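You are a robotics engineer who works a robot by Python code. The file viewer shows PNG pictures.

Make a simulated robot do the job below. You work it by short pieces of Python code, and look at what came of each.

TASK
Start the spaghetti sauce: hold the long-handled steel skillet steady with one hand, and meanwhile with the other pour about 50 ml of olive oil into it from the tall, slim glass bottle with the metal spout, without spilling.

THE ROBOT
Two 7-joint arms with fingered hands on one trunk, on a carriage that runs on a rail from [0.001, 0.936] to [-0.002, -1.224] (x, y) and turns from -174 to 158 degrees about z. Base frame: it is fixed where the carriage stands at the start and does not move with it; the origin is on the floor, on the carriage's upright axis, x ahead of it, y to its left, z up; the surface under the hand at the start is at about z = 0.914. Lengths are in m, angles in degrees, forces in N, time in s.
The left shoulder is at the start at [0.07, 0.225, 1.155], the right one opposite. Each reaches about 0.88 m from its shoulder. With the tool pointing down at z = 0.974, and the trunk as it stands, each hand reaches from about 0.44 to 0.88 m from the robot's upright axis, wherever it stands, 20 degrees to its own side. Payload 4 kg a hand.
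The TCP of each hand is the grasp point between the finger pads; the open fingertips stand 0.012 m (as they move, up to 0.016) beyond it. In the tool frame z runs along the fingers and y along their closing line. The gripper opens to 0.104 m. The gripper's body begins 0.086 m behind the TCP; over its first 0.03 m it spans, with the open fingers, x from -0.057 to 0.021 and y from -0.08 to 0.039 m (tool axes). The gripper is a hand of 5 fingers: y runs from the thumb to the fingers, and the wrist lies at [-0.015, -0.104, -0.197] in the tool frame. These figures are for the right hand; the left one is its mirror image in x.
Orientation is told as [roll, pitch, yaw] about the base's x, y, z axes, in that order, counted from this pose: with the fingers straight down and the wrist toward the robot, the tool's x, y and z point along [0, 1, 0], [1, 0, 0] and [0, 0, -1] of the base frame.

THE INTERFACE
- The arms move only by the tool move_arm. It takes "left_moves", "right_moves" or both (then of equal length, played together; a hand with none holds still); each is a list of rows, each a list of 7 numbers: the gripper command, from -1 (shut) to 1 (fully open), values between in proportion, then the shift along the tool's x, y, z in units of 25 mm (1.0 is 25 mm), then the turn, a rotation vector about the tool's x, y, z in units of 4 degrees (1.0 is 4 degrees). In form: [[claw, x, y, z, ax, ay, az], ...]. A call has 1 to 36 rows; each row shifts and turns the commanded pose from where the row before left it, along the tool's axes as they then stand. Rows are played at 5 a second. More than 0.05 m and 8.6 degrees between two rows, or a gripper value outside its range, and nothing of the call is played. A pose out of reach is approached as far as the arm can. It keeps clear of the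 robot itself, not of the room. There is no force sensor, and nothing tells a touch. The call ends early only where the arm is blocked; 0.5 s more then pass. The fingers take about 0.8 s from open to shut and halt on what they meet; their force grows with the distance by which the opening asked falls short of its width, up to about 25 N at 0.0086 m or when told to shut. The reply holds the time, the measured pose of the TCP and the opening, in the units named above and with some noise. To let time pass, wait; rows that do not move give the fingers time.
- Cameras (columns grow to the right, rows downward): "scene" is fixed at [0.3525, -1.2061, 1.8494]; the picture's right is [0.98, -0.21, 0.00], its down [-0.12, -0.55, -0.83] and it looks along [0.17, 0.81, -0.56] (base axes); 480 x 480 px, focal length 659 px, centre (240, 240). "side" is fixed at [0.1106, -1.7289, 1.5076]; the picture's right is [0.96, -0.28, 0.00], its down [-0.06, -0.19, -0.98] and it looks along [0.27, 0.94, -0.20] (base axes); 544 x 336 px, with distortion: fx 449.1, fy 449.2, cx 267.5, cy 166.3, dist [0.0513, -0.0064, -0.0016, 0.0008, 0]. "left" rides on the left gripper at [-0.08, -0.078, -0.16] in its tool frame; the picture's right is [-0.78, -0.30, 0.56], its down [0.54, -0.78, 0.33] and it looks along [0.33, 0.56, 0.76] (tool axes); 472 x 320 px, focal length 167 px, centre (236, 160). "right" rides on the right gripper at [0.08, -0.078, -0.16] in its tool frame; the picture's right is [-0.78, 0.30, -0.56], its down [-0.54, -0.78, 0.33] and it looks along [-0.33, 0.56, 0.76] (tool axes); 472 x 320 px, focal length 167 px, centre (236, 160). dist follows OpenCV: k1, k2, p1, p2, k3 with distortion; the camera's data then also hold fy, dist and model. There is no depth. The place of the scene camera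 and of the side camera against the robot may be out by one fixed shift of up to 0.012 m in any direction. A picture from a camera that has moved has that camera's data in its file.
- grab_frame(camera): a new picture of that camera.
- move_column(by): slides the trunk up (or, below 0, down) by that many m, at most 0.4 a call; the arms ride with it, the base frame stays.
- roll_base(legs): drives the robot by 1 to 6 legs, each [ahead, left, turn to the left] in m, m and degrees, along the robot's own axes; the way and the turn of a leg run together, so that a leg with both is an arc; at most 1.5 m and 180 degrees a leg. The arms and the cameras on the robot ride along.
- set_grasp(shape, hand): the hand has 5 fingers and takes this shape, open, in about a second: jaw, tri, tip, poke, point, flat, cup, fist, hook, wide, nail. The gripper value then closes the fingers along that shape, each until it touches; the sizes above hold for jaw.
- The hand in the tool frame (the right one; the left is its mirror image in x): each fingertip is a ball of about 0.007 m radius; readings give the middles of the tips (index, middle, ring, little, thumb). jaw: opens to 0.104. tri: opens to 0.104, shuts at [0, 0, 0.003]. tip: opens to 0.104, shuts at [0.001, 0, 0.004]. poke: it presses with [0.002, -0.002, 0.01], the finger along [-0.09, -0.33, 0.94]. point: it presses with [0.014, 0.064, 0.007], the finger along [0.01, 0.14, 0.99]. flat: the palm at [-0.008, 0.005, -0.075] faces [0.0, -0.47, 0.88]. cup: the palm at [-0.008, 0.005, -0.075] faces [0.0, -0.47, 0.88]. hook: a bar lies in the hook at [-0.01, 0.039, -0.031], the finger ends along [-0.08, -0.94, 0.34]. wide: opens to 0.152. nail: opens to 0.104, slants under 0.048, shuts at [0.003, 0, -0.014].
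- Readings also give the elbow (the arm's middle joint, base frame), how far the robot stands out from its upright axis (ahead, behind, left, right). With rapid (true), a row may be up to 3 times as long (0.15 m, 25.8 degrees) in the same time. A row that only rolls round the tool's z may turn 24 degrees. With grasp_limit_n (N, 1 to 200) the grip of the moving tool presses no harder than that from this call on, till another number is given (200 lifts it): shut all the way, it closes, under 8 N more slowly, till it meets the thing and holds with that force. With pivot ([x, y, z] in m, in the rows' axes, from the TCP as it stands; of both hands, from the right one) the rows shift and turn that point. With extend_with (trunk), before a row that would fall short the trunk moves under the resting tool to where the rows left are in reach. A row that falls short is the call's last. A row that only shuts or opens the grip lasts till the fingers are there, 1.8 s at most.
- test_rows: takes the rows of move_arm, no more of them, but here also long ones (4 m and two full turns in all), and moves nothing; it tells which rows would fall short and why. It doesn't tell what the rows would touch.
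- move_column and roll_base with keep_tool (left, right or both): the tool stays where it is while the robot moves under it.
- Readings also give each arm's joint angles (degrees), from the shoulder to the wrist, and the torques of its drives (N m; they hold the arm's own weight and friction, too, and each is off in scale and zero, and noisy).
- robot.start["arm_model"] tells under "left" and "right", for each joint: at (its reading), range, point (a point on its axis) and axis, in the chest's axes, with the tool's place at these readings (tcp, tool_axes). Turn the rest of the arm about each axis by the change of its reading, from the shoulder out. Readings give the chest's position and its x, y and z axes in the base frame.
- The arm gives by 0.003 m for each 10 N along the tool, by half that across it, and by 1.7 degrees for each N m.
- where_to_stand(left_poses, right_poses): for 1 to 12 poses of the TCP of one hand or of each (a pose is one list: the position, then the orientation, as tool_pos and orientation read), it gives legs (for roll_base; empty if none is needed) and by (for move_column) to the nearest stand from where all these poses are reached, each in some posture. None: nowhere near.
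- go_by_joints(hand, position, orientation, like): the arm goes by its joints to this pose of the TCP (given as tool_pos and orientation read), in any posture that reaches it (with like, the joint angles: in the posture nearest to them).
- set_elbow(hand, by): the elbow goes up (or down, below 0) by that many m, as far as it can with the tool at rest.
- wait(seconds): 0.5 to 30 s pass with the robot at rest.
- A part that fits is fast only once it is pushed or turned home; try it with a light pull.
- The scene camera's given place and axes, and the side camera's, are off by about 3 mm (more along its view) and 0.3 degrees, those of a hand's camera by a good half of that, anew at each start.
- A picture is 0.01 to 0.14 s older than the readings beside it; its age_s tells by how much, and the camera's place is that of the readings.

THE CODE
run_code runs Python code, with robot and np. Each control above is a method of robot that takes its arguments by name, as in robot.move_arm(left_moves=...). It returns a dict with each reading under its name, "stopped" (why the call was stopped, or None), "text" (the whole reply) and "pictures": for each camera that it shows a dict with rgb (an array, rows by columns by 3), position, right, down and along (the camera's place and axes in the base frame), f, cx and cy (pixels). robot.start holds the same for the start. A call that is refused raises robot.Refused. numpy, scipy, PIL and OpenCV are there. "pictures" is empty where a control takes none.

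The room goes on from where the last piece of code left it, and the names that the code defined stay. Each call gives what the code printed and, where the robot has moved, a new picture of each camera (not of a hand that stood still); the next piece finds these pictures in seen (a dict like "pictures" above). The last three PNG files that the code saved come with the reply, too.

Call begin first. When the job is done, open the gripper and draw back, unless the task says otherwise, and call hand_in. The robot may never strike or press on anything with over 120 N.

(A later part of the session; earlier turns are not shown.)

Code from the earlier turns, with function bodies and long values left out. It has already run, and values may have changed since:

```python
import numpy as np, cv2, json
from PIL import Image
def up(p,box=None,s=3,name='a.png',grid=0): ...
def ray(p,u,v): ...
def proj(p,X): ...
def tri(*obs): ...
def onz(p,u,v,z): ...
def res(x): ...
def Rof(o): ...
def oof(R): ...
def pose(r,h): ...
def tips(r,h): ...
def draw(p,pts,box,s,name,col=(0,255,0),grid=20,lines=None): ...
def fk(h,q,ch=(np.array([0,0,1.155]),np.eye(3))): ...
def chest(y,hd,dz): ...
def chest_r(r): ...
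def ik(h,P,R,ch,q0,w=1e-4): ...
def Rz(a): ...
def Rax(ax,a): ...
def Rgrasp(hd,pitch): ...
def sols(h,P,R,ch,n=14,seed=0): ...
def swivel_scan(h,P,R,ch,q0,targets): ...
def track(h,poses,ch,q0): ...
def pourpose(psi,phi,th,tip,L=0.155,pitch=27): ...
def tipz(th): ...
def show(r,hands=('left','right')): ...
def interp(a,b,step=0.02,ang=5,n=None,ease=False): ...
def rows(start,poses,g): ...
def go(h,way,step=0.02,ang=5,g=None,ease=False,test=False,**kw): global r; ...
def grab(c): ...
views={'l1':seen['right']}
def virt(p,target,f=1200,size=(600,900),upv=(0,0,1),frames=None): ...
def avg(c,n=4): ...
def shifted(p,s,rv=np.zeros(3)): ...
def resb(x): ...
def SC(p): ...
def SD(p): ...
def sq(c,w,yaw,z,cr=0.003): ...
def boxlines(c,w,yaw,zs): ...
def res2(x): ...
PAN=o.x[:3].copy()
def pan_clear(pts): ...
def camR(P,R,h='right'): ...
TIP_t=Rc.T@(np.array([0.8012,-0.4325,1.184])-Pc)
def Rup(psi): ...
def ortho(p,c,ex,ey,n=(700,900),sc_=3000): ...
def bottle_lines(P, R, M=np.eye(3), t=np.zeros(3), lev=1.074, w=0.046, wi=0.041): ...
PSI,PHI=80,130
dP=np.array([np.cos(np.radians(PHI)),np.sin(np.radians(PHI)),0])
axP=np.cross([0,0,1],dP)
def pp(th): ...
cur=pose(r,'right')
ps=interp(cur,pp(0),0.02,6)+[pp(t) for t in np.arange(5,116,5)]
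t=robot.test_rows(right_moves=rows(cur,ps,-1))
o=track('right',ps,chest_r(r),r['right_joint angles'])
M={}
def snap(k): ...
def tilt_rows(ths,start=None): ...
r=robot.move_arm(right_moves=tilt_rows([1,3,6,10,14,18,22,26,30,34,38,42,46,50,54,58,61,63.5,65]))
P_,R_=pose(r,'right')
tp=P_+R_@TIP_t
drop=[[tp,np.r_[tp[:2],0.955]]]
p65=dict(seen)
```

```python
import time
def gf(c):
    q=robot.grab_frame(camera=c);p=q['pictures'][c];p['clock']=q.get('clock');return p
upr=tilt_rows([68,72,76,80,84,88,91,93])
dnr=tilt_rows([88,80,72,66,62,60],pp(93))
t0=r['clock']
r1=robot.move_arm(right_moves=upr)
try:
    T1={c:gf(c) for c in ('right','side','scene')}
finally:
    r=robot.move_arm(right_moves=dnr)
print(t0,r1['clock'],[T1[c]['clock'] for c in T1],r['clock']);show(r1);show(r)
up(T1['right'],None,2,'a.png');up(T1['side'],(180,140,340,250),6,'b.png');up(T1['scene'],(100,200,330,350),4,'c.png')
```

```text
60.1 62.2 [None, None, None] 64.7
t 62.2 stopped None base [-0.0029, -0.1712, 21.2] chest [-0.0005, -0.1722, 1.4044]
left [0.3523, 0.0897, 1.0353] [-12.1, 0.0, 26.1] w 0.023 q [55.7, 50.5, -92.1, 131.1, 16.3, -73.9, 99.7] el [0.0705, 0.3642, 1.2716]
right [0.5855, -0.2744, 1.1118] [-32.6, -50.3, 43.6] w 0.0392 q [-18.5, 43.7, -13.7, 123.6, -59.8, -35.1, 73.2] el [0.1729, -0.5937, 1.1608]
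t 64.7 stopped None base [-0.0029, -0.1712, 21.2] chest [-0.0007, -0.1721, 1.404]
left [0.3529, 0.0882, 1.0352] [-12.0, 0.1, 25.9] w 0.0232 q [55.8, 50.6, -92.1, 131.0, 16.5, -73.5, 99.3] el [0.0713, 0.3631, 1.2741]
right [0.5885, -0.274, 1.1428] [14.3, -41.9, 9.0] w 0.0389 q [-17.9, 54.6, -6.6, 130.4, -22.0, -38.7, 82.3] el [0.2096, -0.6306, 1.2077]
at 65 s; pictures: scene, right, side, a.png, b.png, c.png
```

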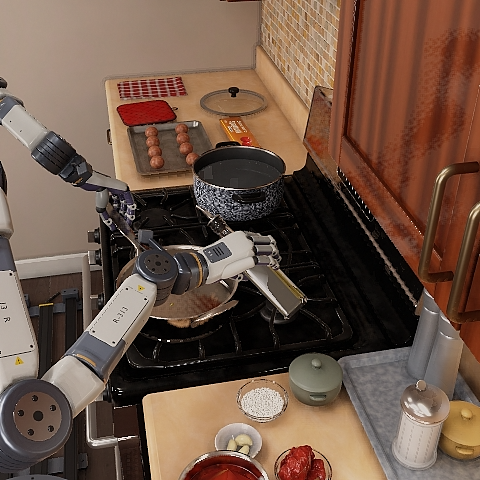

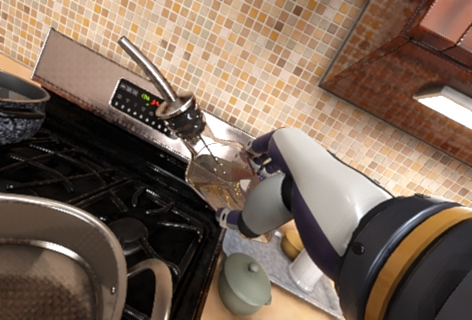

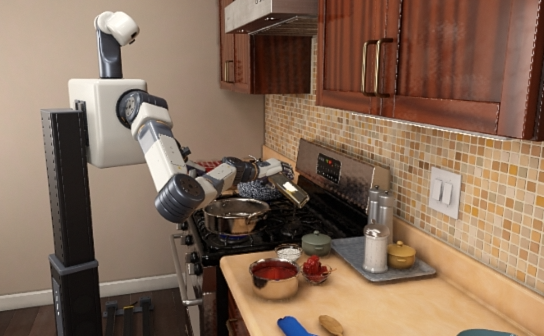

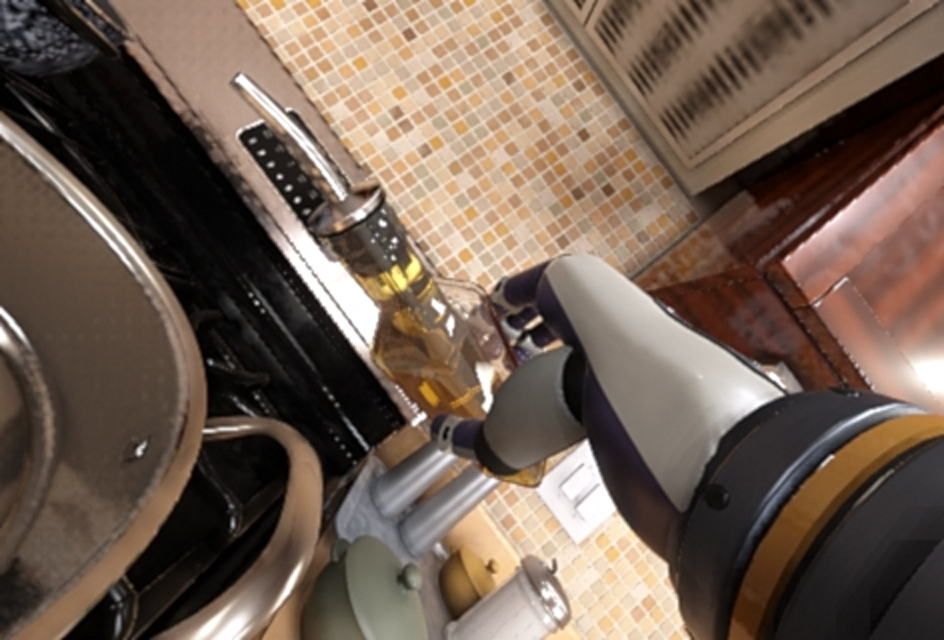

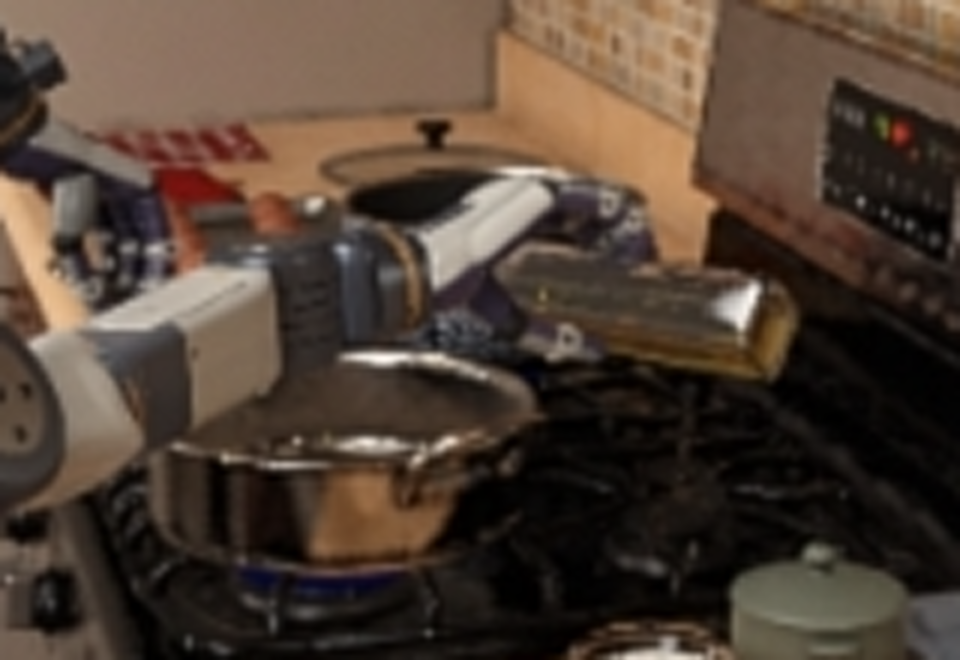

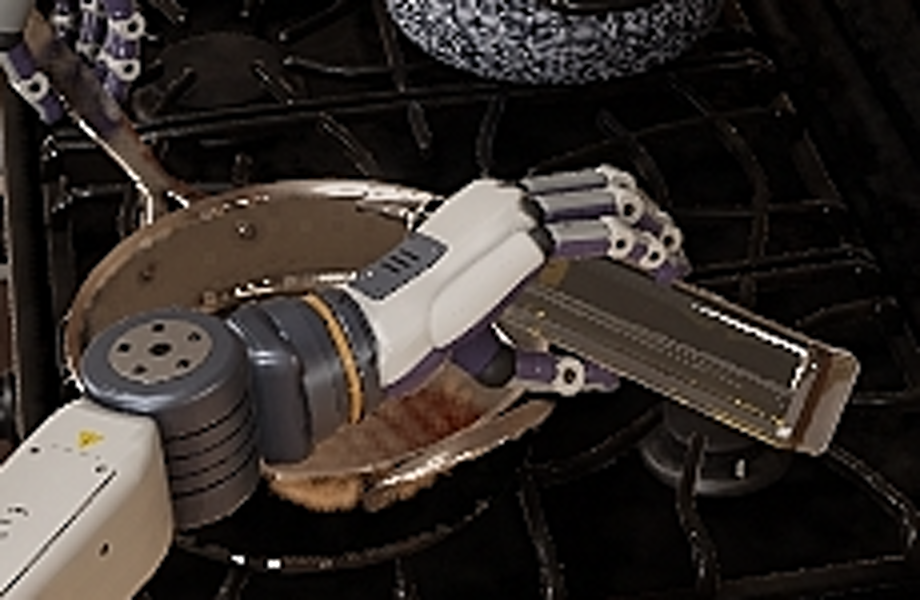

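```python
Lpre=grab('left')
upr=tilt_rows([64,70,76,82,88,93,97,100,102,103])
dnr=tilt_rows([98,90,82,74,67,62,60],pp(103))
t0=r['clock']
r1=robot.move_arm(right_moves=upr)
try:
    T2={c:gf(c) for c in ('right','left')}
finally:
    r=robot.move_arm(right_moves=dnr)
print(t0,r1['clock'],r['clock']);show(r1);show(r)
Lpost=grab('left')
up(T2['right'],None,2,'a.png');up(np.hstack([p['rgb'][0:240,290:472] for p in (Lpre,T2['left'],Lpost)]),None,2.5,'b.png')
```

```text
64.7 67.0 69.7
t 67.0 stopped None base [-0.0029, -0.1712, 21.2] chest [-0.0006, -0.172, 1.4049]
left [0.353, 0.0884, 1.0352] [-12.0, 0.2, 25.9] w 0.0224 q [55.8, 50.6, -92.2, 130.9, 16.4, -73.3, 99.3] el [0.0687, 0.3662, 1.2741]
right [0.5815, -0.2725, 1.1124] [-48.0, -48.4, 55.0] w 0.0396 q [-18.8, 42.1, -15.7, 122.4, -70.5, -35.5, 71.2] el [0.1666, -0.5864, 1.1563]
t 69.7 stopped None base [-0.0028, -0.1712, 21.2] chest [-0.0006, -0.1721, 1.4044]
left [0.3529, 0.0883, 1.0353] [-12.0, 0.1, 25.8] w 0.0224 q [55.8, 50.6, -92.1, 131.0, 16.5, -73.4, 99.2] el [0.0687, 0.3662, 1.2741]
right [0.5845, -0.2758, 1.1438] [14.0, -41.8, 9.2] w 0.0396 q [-18.5, 54.5, -6.2, 130.9, -21.8, -38.7, 81.8] el [0.2031, -0.6298, 1.2098]
at 70 s; pictures: scene, side, a.png, b.png
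```

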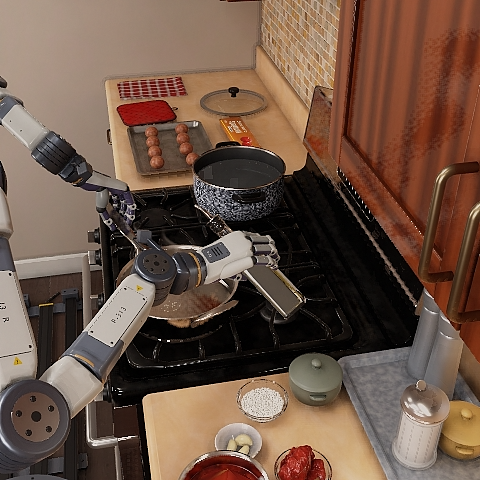

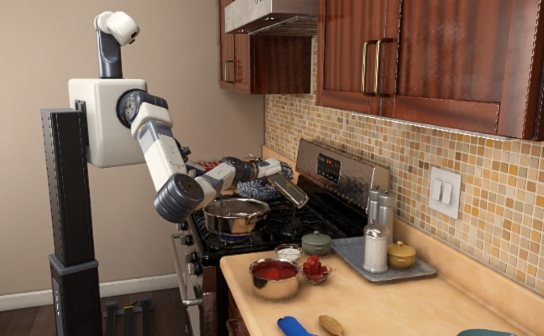

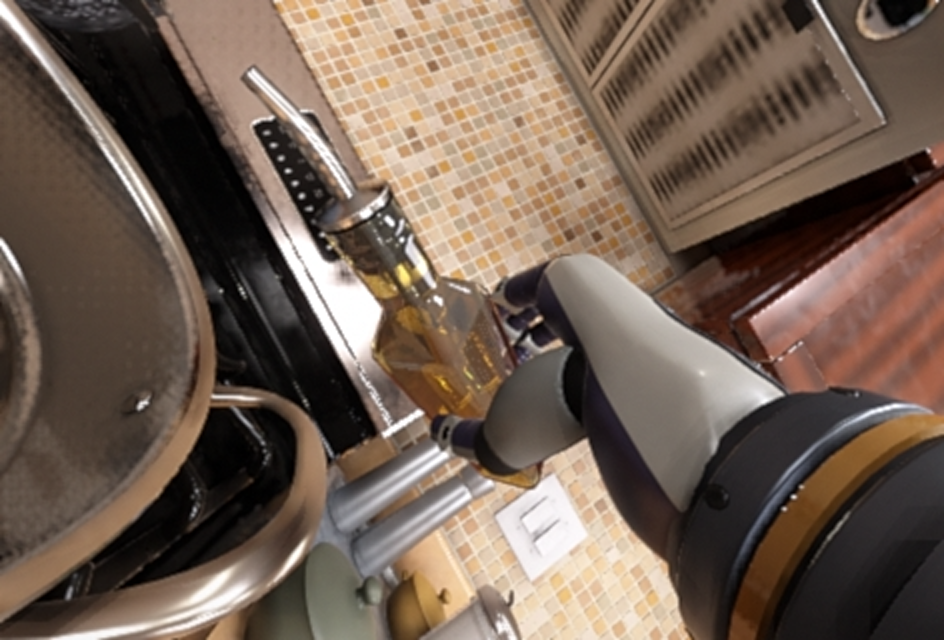

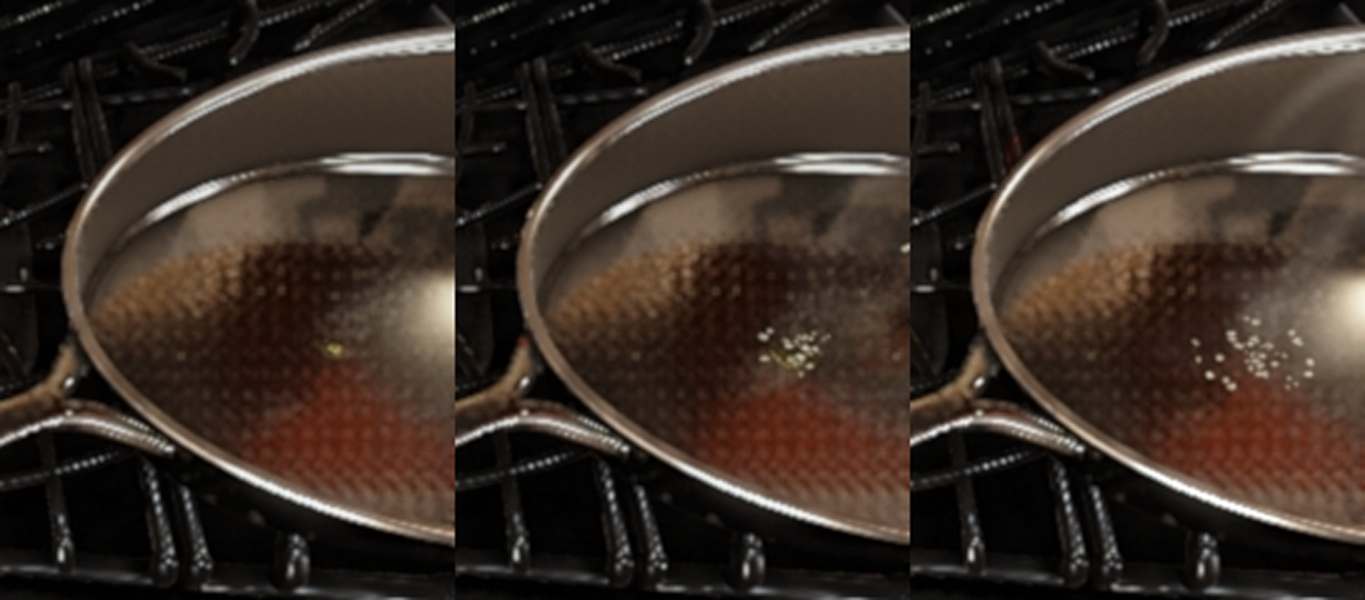

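```python
up(T2['right'],(0,0,210,160),5,'a.png',20)
ex=np.array([0,-1.,0]);ey=np.array([-1.,0,0])
ims=[ortho(p,[0.46,-0.124,0.955],ex,ey,(450,450),2500) for p in (Lpre,T2['left'],Lpost)]
Image.fromarray(np.hstack(ims)).save('b.png')
up(seen['scene'],(110,235,250,340),7,'c.png',20)
```

```text
at 70 s; pictures: a.png, b.png, c.png
```

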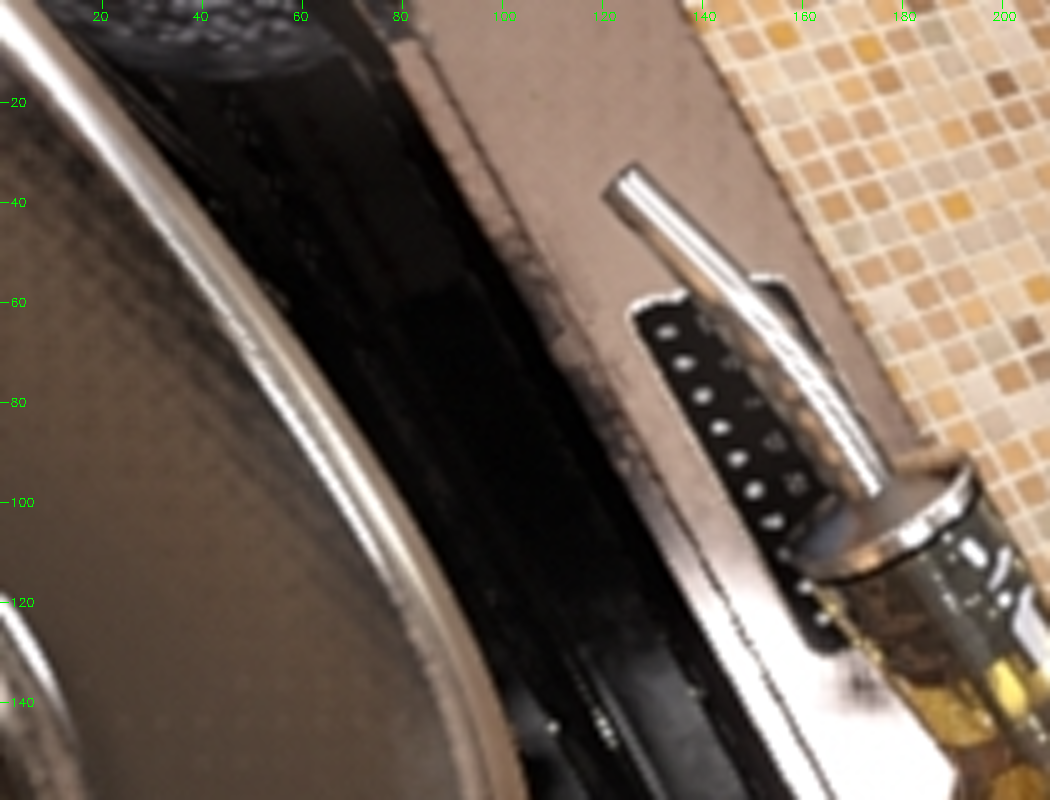

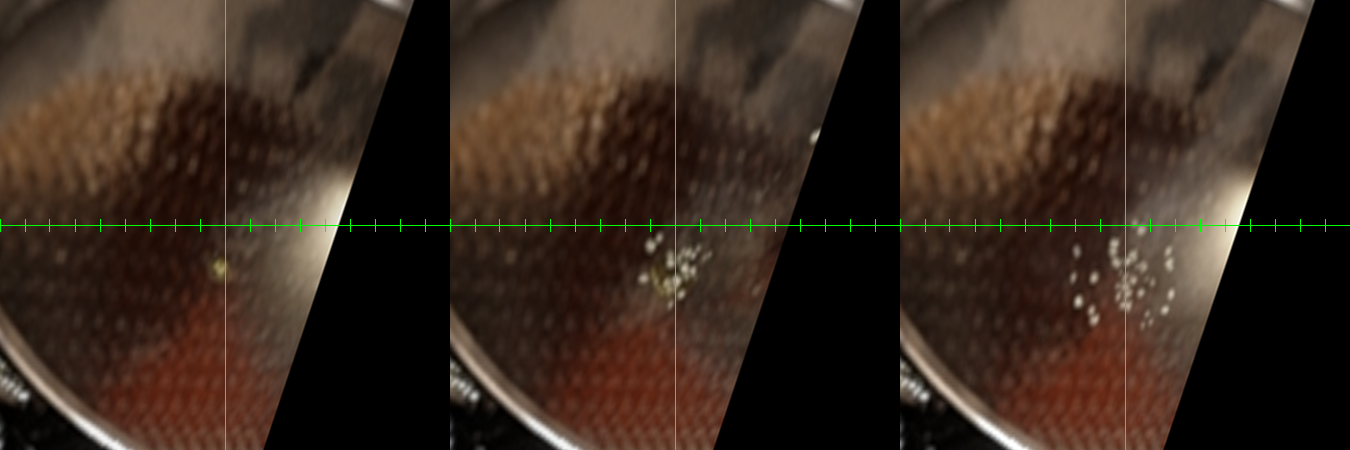

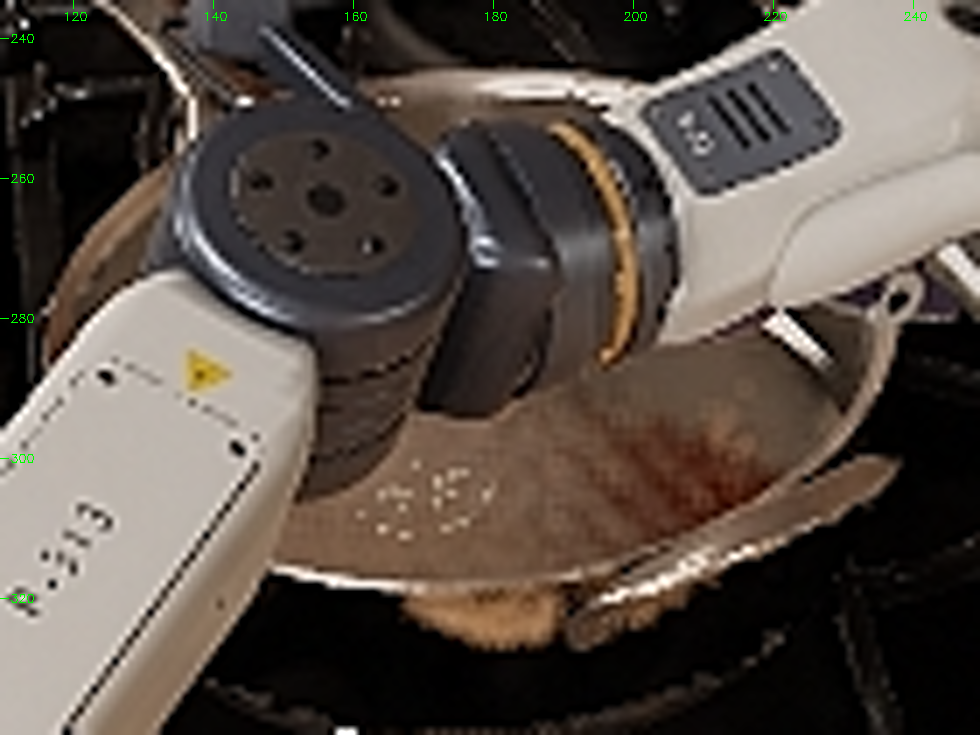

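```python
def pp(th):
    back=np.interp(th,[0,50,90,105,120,135],[0.205,0.195,0.182,0.174,0.162,0.14])
    z=np.interp(th,[0,20,45,70,90,105,115,125,135],[1.18,1.18,1.165,1.13,1.113,1.116,1.13,1.152,1.173])
    return np.r_[(PAN-back*dP)[:2],z],Rax(axP,th)@Rup(PSI)
UP=[64,70,77,84,91,98,104,109,113,115,116]
DN=[112,105,97,89,81,73,66,62,60]
upr=tilt_rows(UP+[116]*3);dnr=tilt_rows(DN,pp(116))
print(robot.test_rows(right_moves=upr+dnr)['text'])
t0=r['clock']
r1=robot.move_arm(right_moves=upr)
try:
    T3=[gf(c) for c in ('right','left','scene','right')]
finally:
    r=robot.move_arm(right_moves=dnr)
print(t0,r1['clock'],r['clock']);show(r1);show(r)
up(np.vstack([T3[0]['rgb'][:220,:330],T3[3]['rgb'][:220,:330]]),None,3,'a.png');up(T3[1],(236,0,472,260),4,'b.png');up(T3[2],(100,200,330,350),4,'c.png')
```

```text
every row is in reach
right fingertips at the last pose, as now bent (base frame): [[0.606, -0.259, 1.163], [0.61, -0.274, 1.161], [0.614, -0.291, 1.16], [0.61, -0.309, 1.164], [0.564, -0.272, 1.124]]
69.7 72.7 76.5
t 72.7 stopped None base [-0.0029, -0.1712, 21.2] chest [-0.0007, -0.1721, 1.4049]
left [0.3529, 0.0882, 1.0353] [-12.0, 0.1, 25.9] w 0.022 q [55.7, 50.6, -92.2, 130.9, 16.4, -73.4, 99.3] el [0.0687, 0.3662, 1.2741]
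right [0.567, -0.2488, 1.1325] [-65.3, -43.6, 67.9] w 0.0395 q [-16.7, 41.3, -21.2, 124.1, -77.6, -38.8, 61.5] el [0.1743, -0.5832, 1.1487]
t 76.5 stopped None base [-0.0029, -0.1712, 21.2] chest [-0.0006, -0.172, 1.4047]
left [0.353, 0.0883, 1.035] [-12.0, 0.2, 25.9] w 0.0222 q [55.7, 50.6, -92.2, 130.9, 16.4, -73.3, 99.3] el [0.0687, 0.3662, 1.2741]
right [0.5834, -0.2701, 1.1452] [14.1, -41.8, 8.8] w 0.0394 q [-17.5, 53.2, -7.1, 131.2, -21.6, -39.7, 80.4] el [0.2073, -0.6245, 1.2014]
at 77 s; pictures: scene, right, side, a.png, b.png, c.png
```

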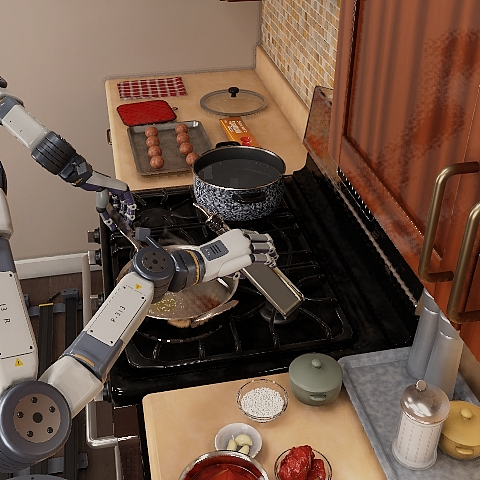

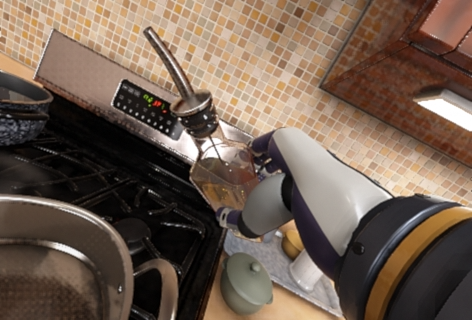

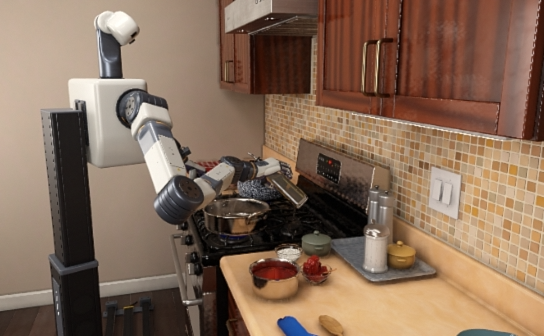

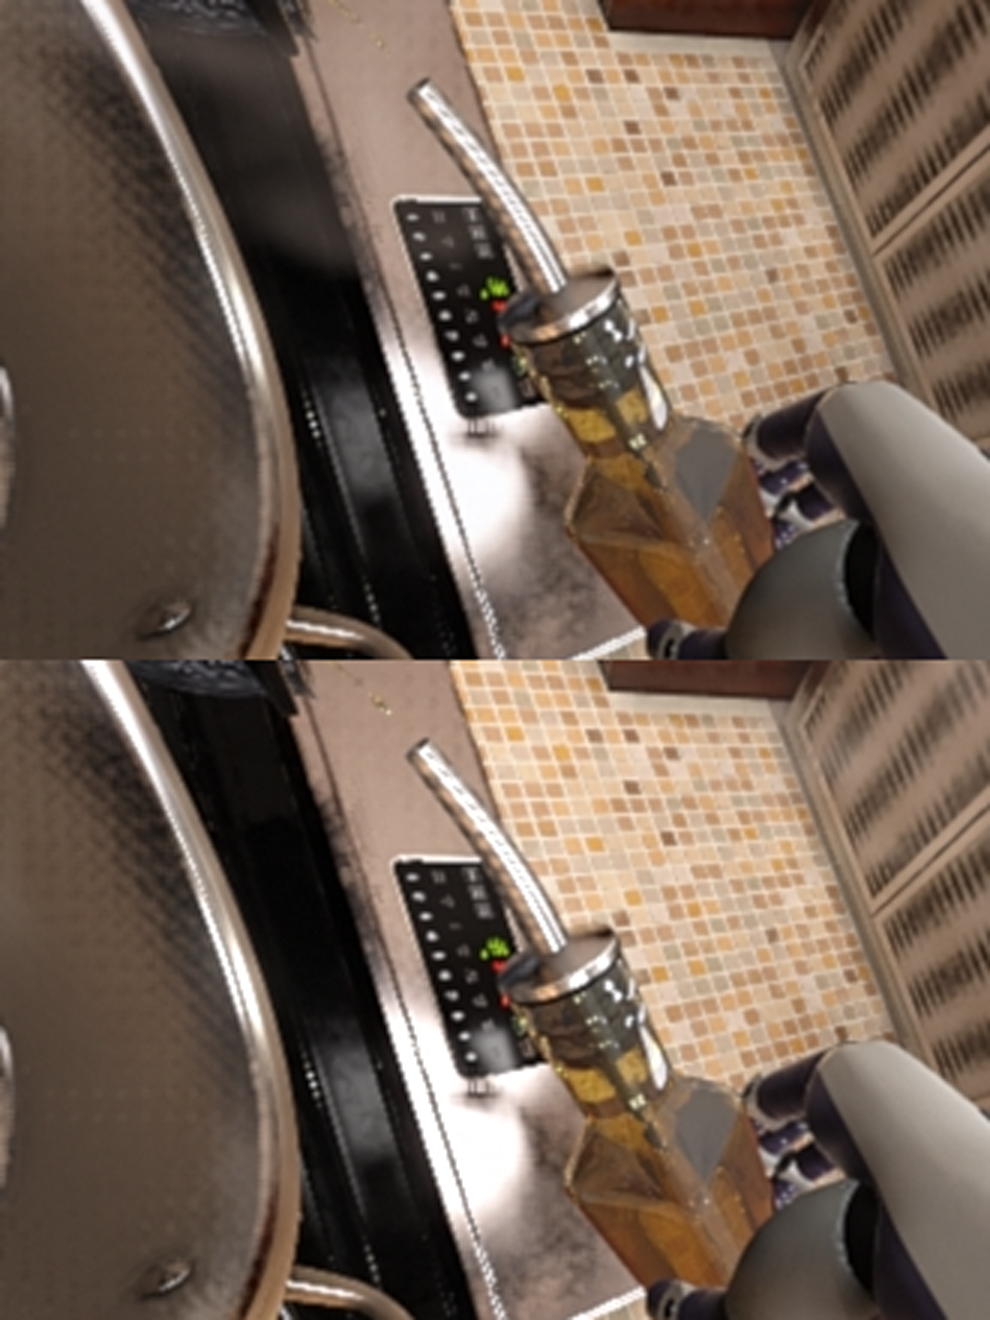

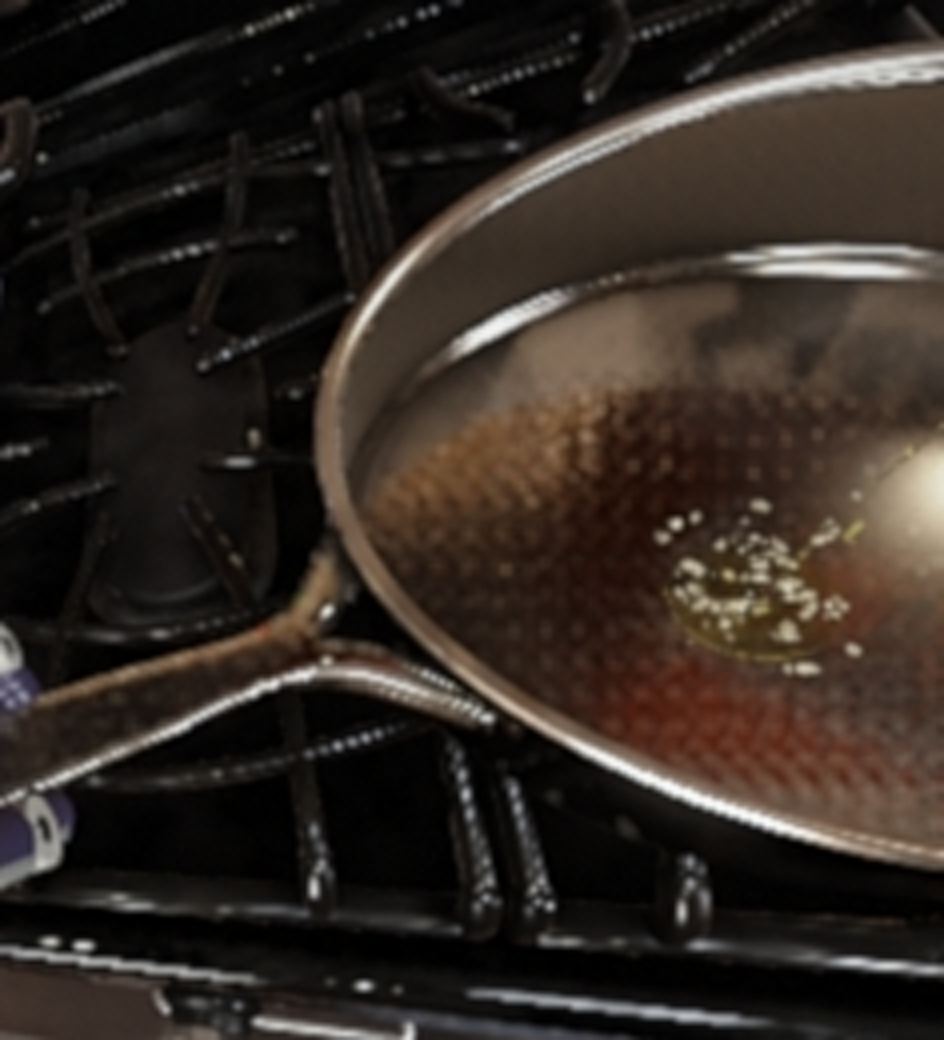

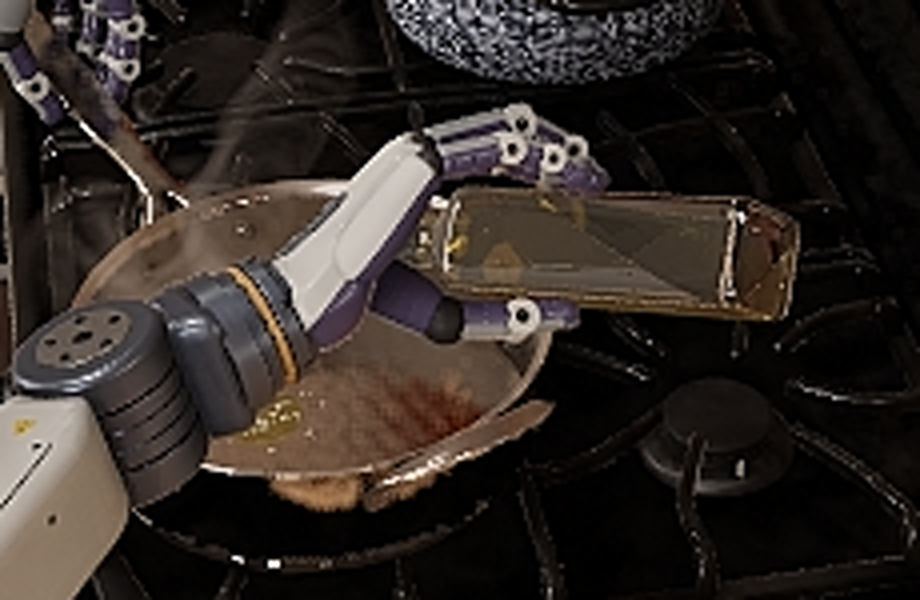

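```python
p60=dict(seen);pose60=pose(r,'right');print(r['right_fingertips'])
r=robot.move_arm(right_moves=tilt_rows([58,54,49,44,38,32,26,20,14,9,5,2,0]));show(r);print(r['right_fingertips'])
snap(1)
P_,R_=pose(r,'right')
up(np.hstack([M[k]['right']['rgb'][20:260,90:310] for k in(0,1)]),None,3,'a.png')
up(np.hstack([M[k]['scene']['rgb'][165:320,225:305] for k in(0,1)]),None,7,'b.png')
up(np.hstack([M[k]['side']['rgb'][120:220,260:310] for k in(0,1)]),None,10,'c.png')
```

```text
[[0.0074, 0.0302, 0.0043], [-0.0109, 0.0299, 0.0026], [-0.0267, 0.0307, 0.0005], [-0.0419, 0.0279, -0.0121], [0.0, -0.0282, 0.004]]
t 79.4 stopped None base [-0.0029, -0.1712, 21.2] chest [-0.0006, -0.1721, 1.4046]
left [0.353, 0.0883, 1.035] [-12.0, 0.1, 25.9] w 0.0222 q [55.8, 50.6, -92.2, 130.9, 16.4, -73.4, 99.3] el [0.0687, 0.3662, 1.2741]
right [0.5908, -0.2811, 1.1801] [61.9, -0.3, -10.0] w 0.0399 q [-28.2, 71.6, 10.4, 122.8, 35.0, -18.1, 105.5] el [0.238, -0.6694, 1.3038]
[[0.0063, 0.03, 0.0041], [-0.0109, 0.0299, 0.0026], [-0.0267, 0.0307, 0.0005], [-0.0419, 0.0279, -0.0121], [-0.0014, -0.0266, 0.0037]]
at 79 s; pictures: scene, right, side, a.png, b.png, c.png
```

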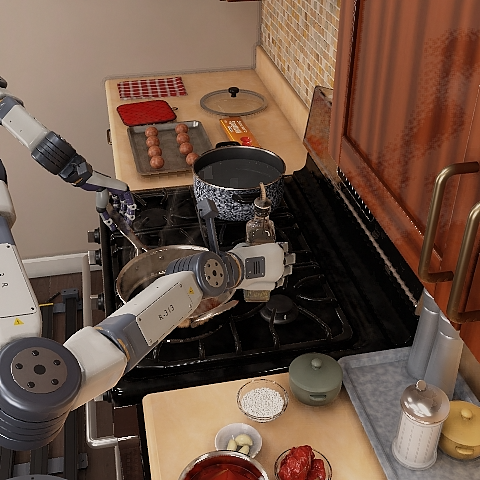

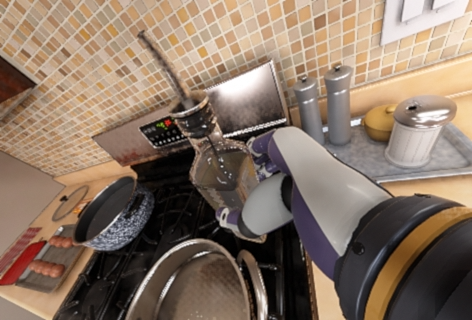

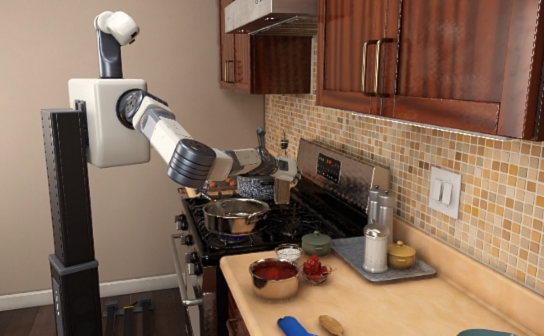

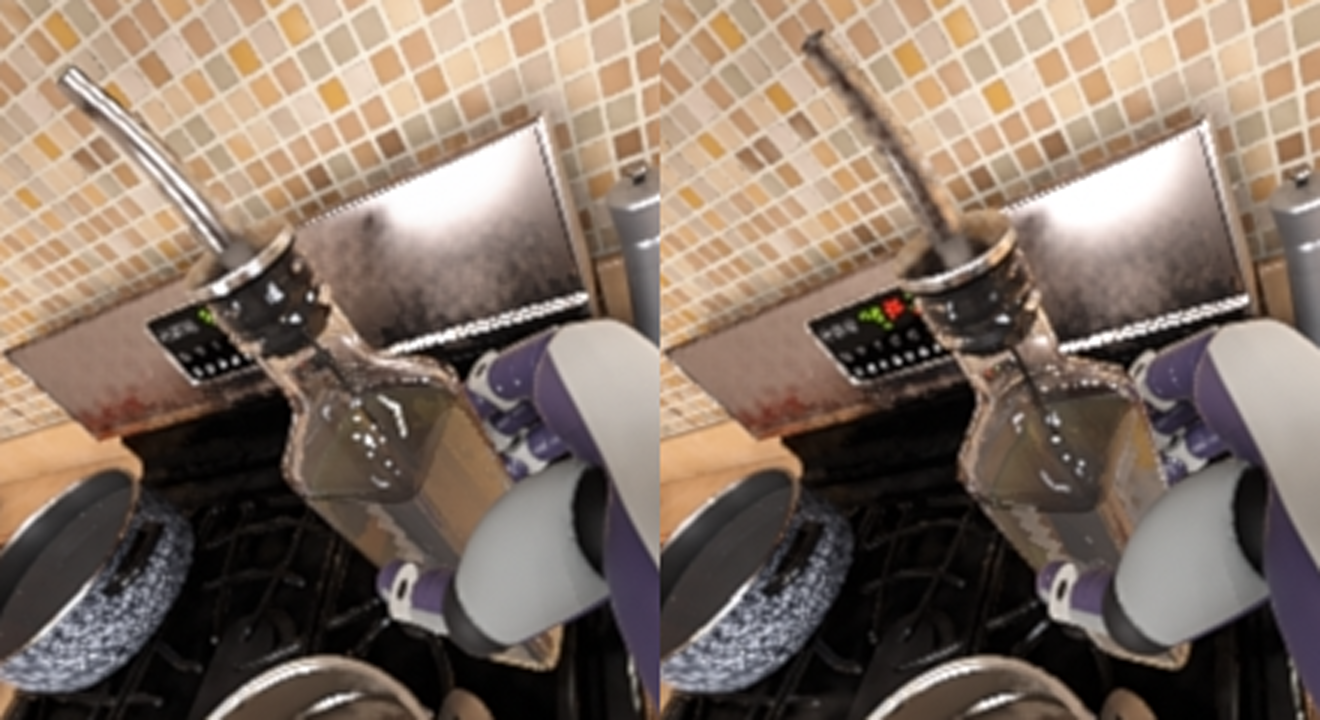

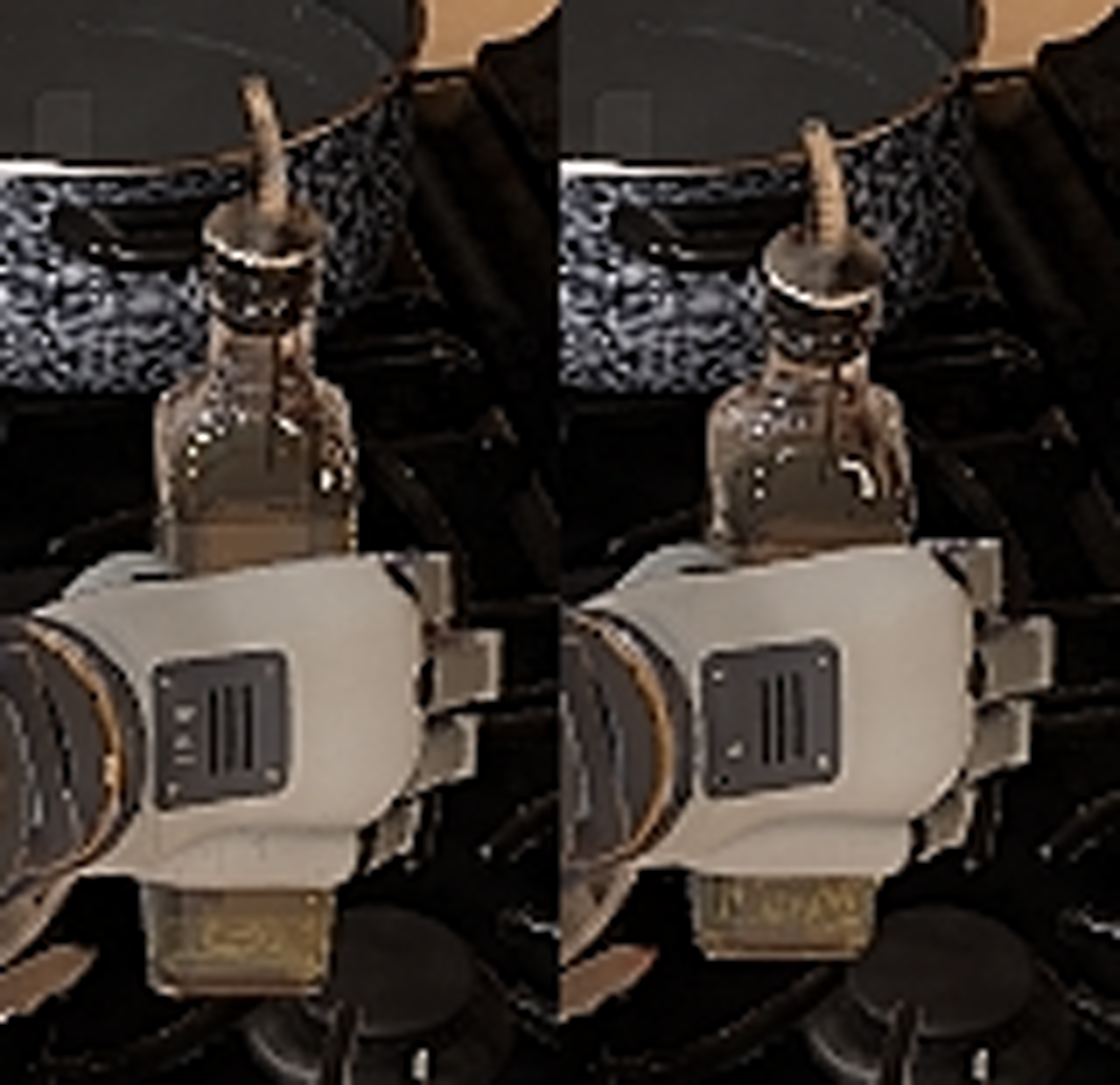

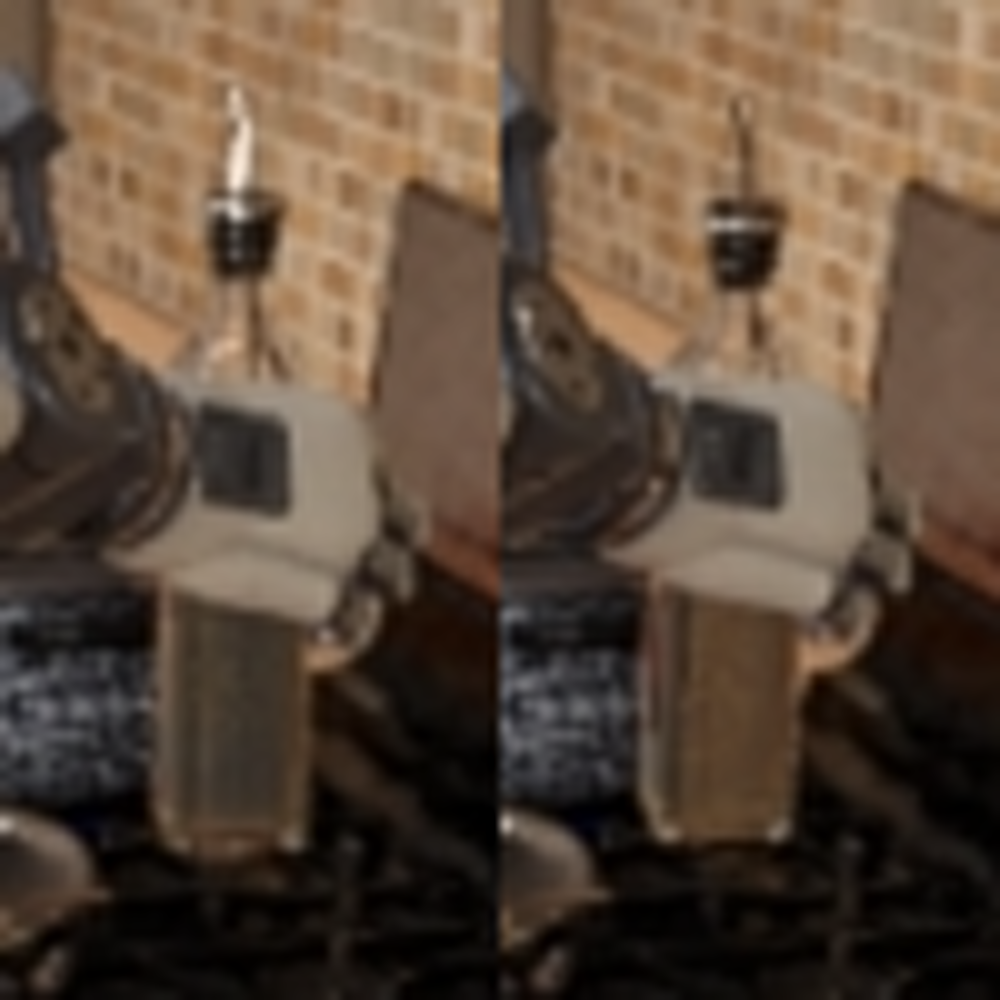

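```python
up(views['l6'],(90,25,290,255),5,'a.png',10)
up(M[1]['right'],(90,15,290,255),5,'b.png',10)
up(M[1]['scene'],(225,170,305,315),8,'c.png',10)
```

```text
at 79 s; pictures: a.png, b.png, c.png
```

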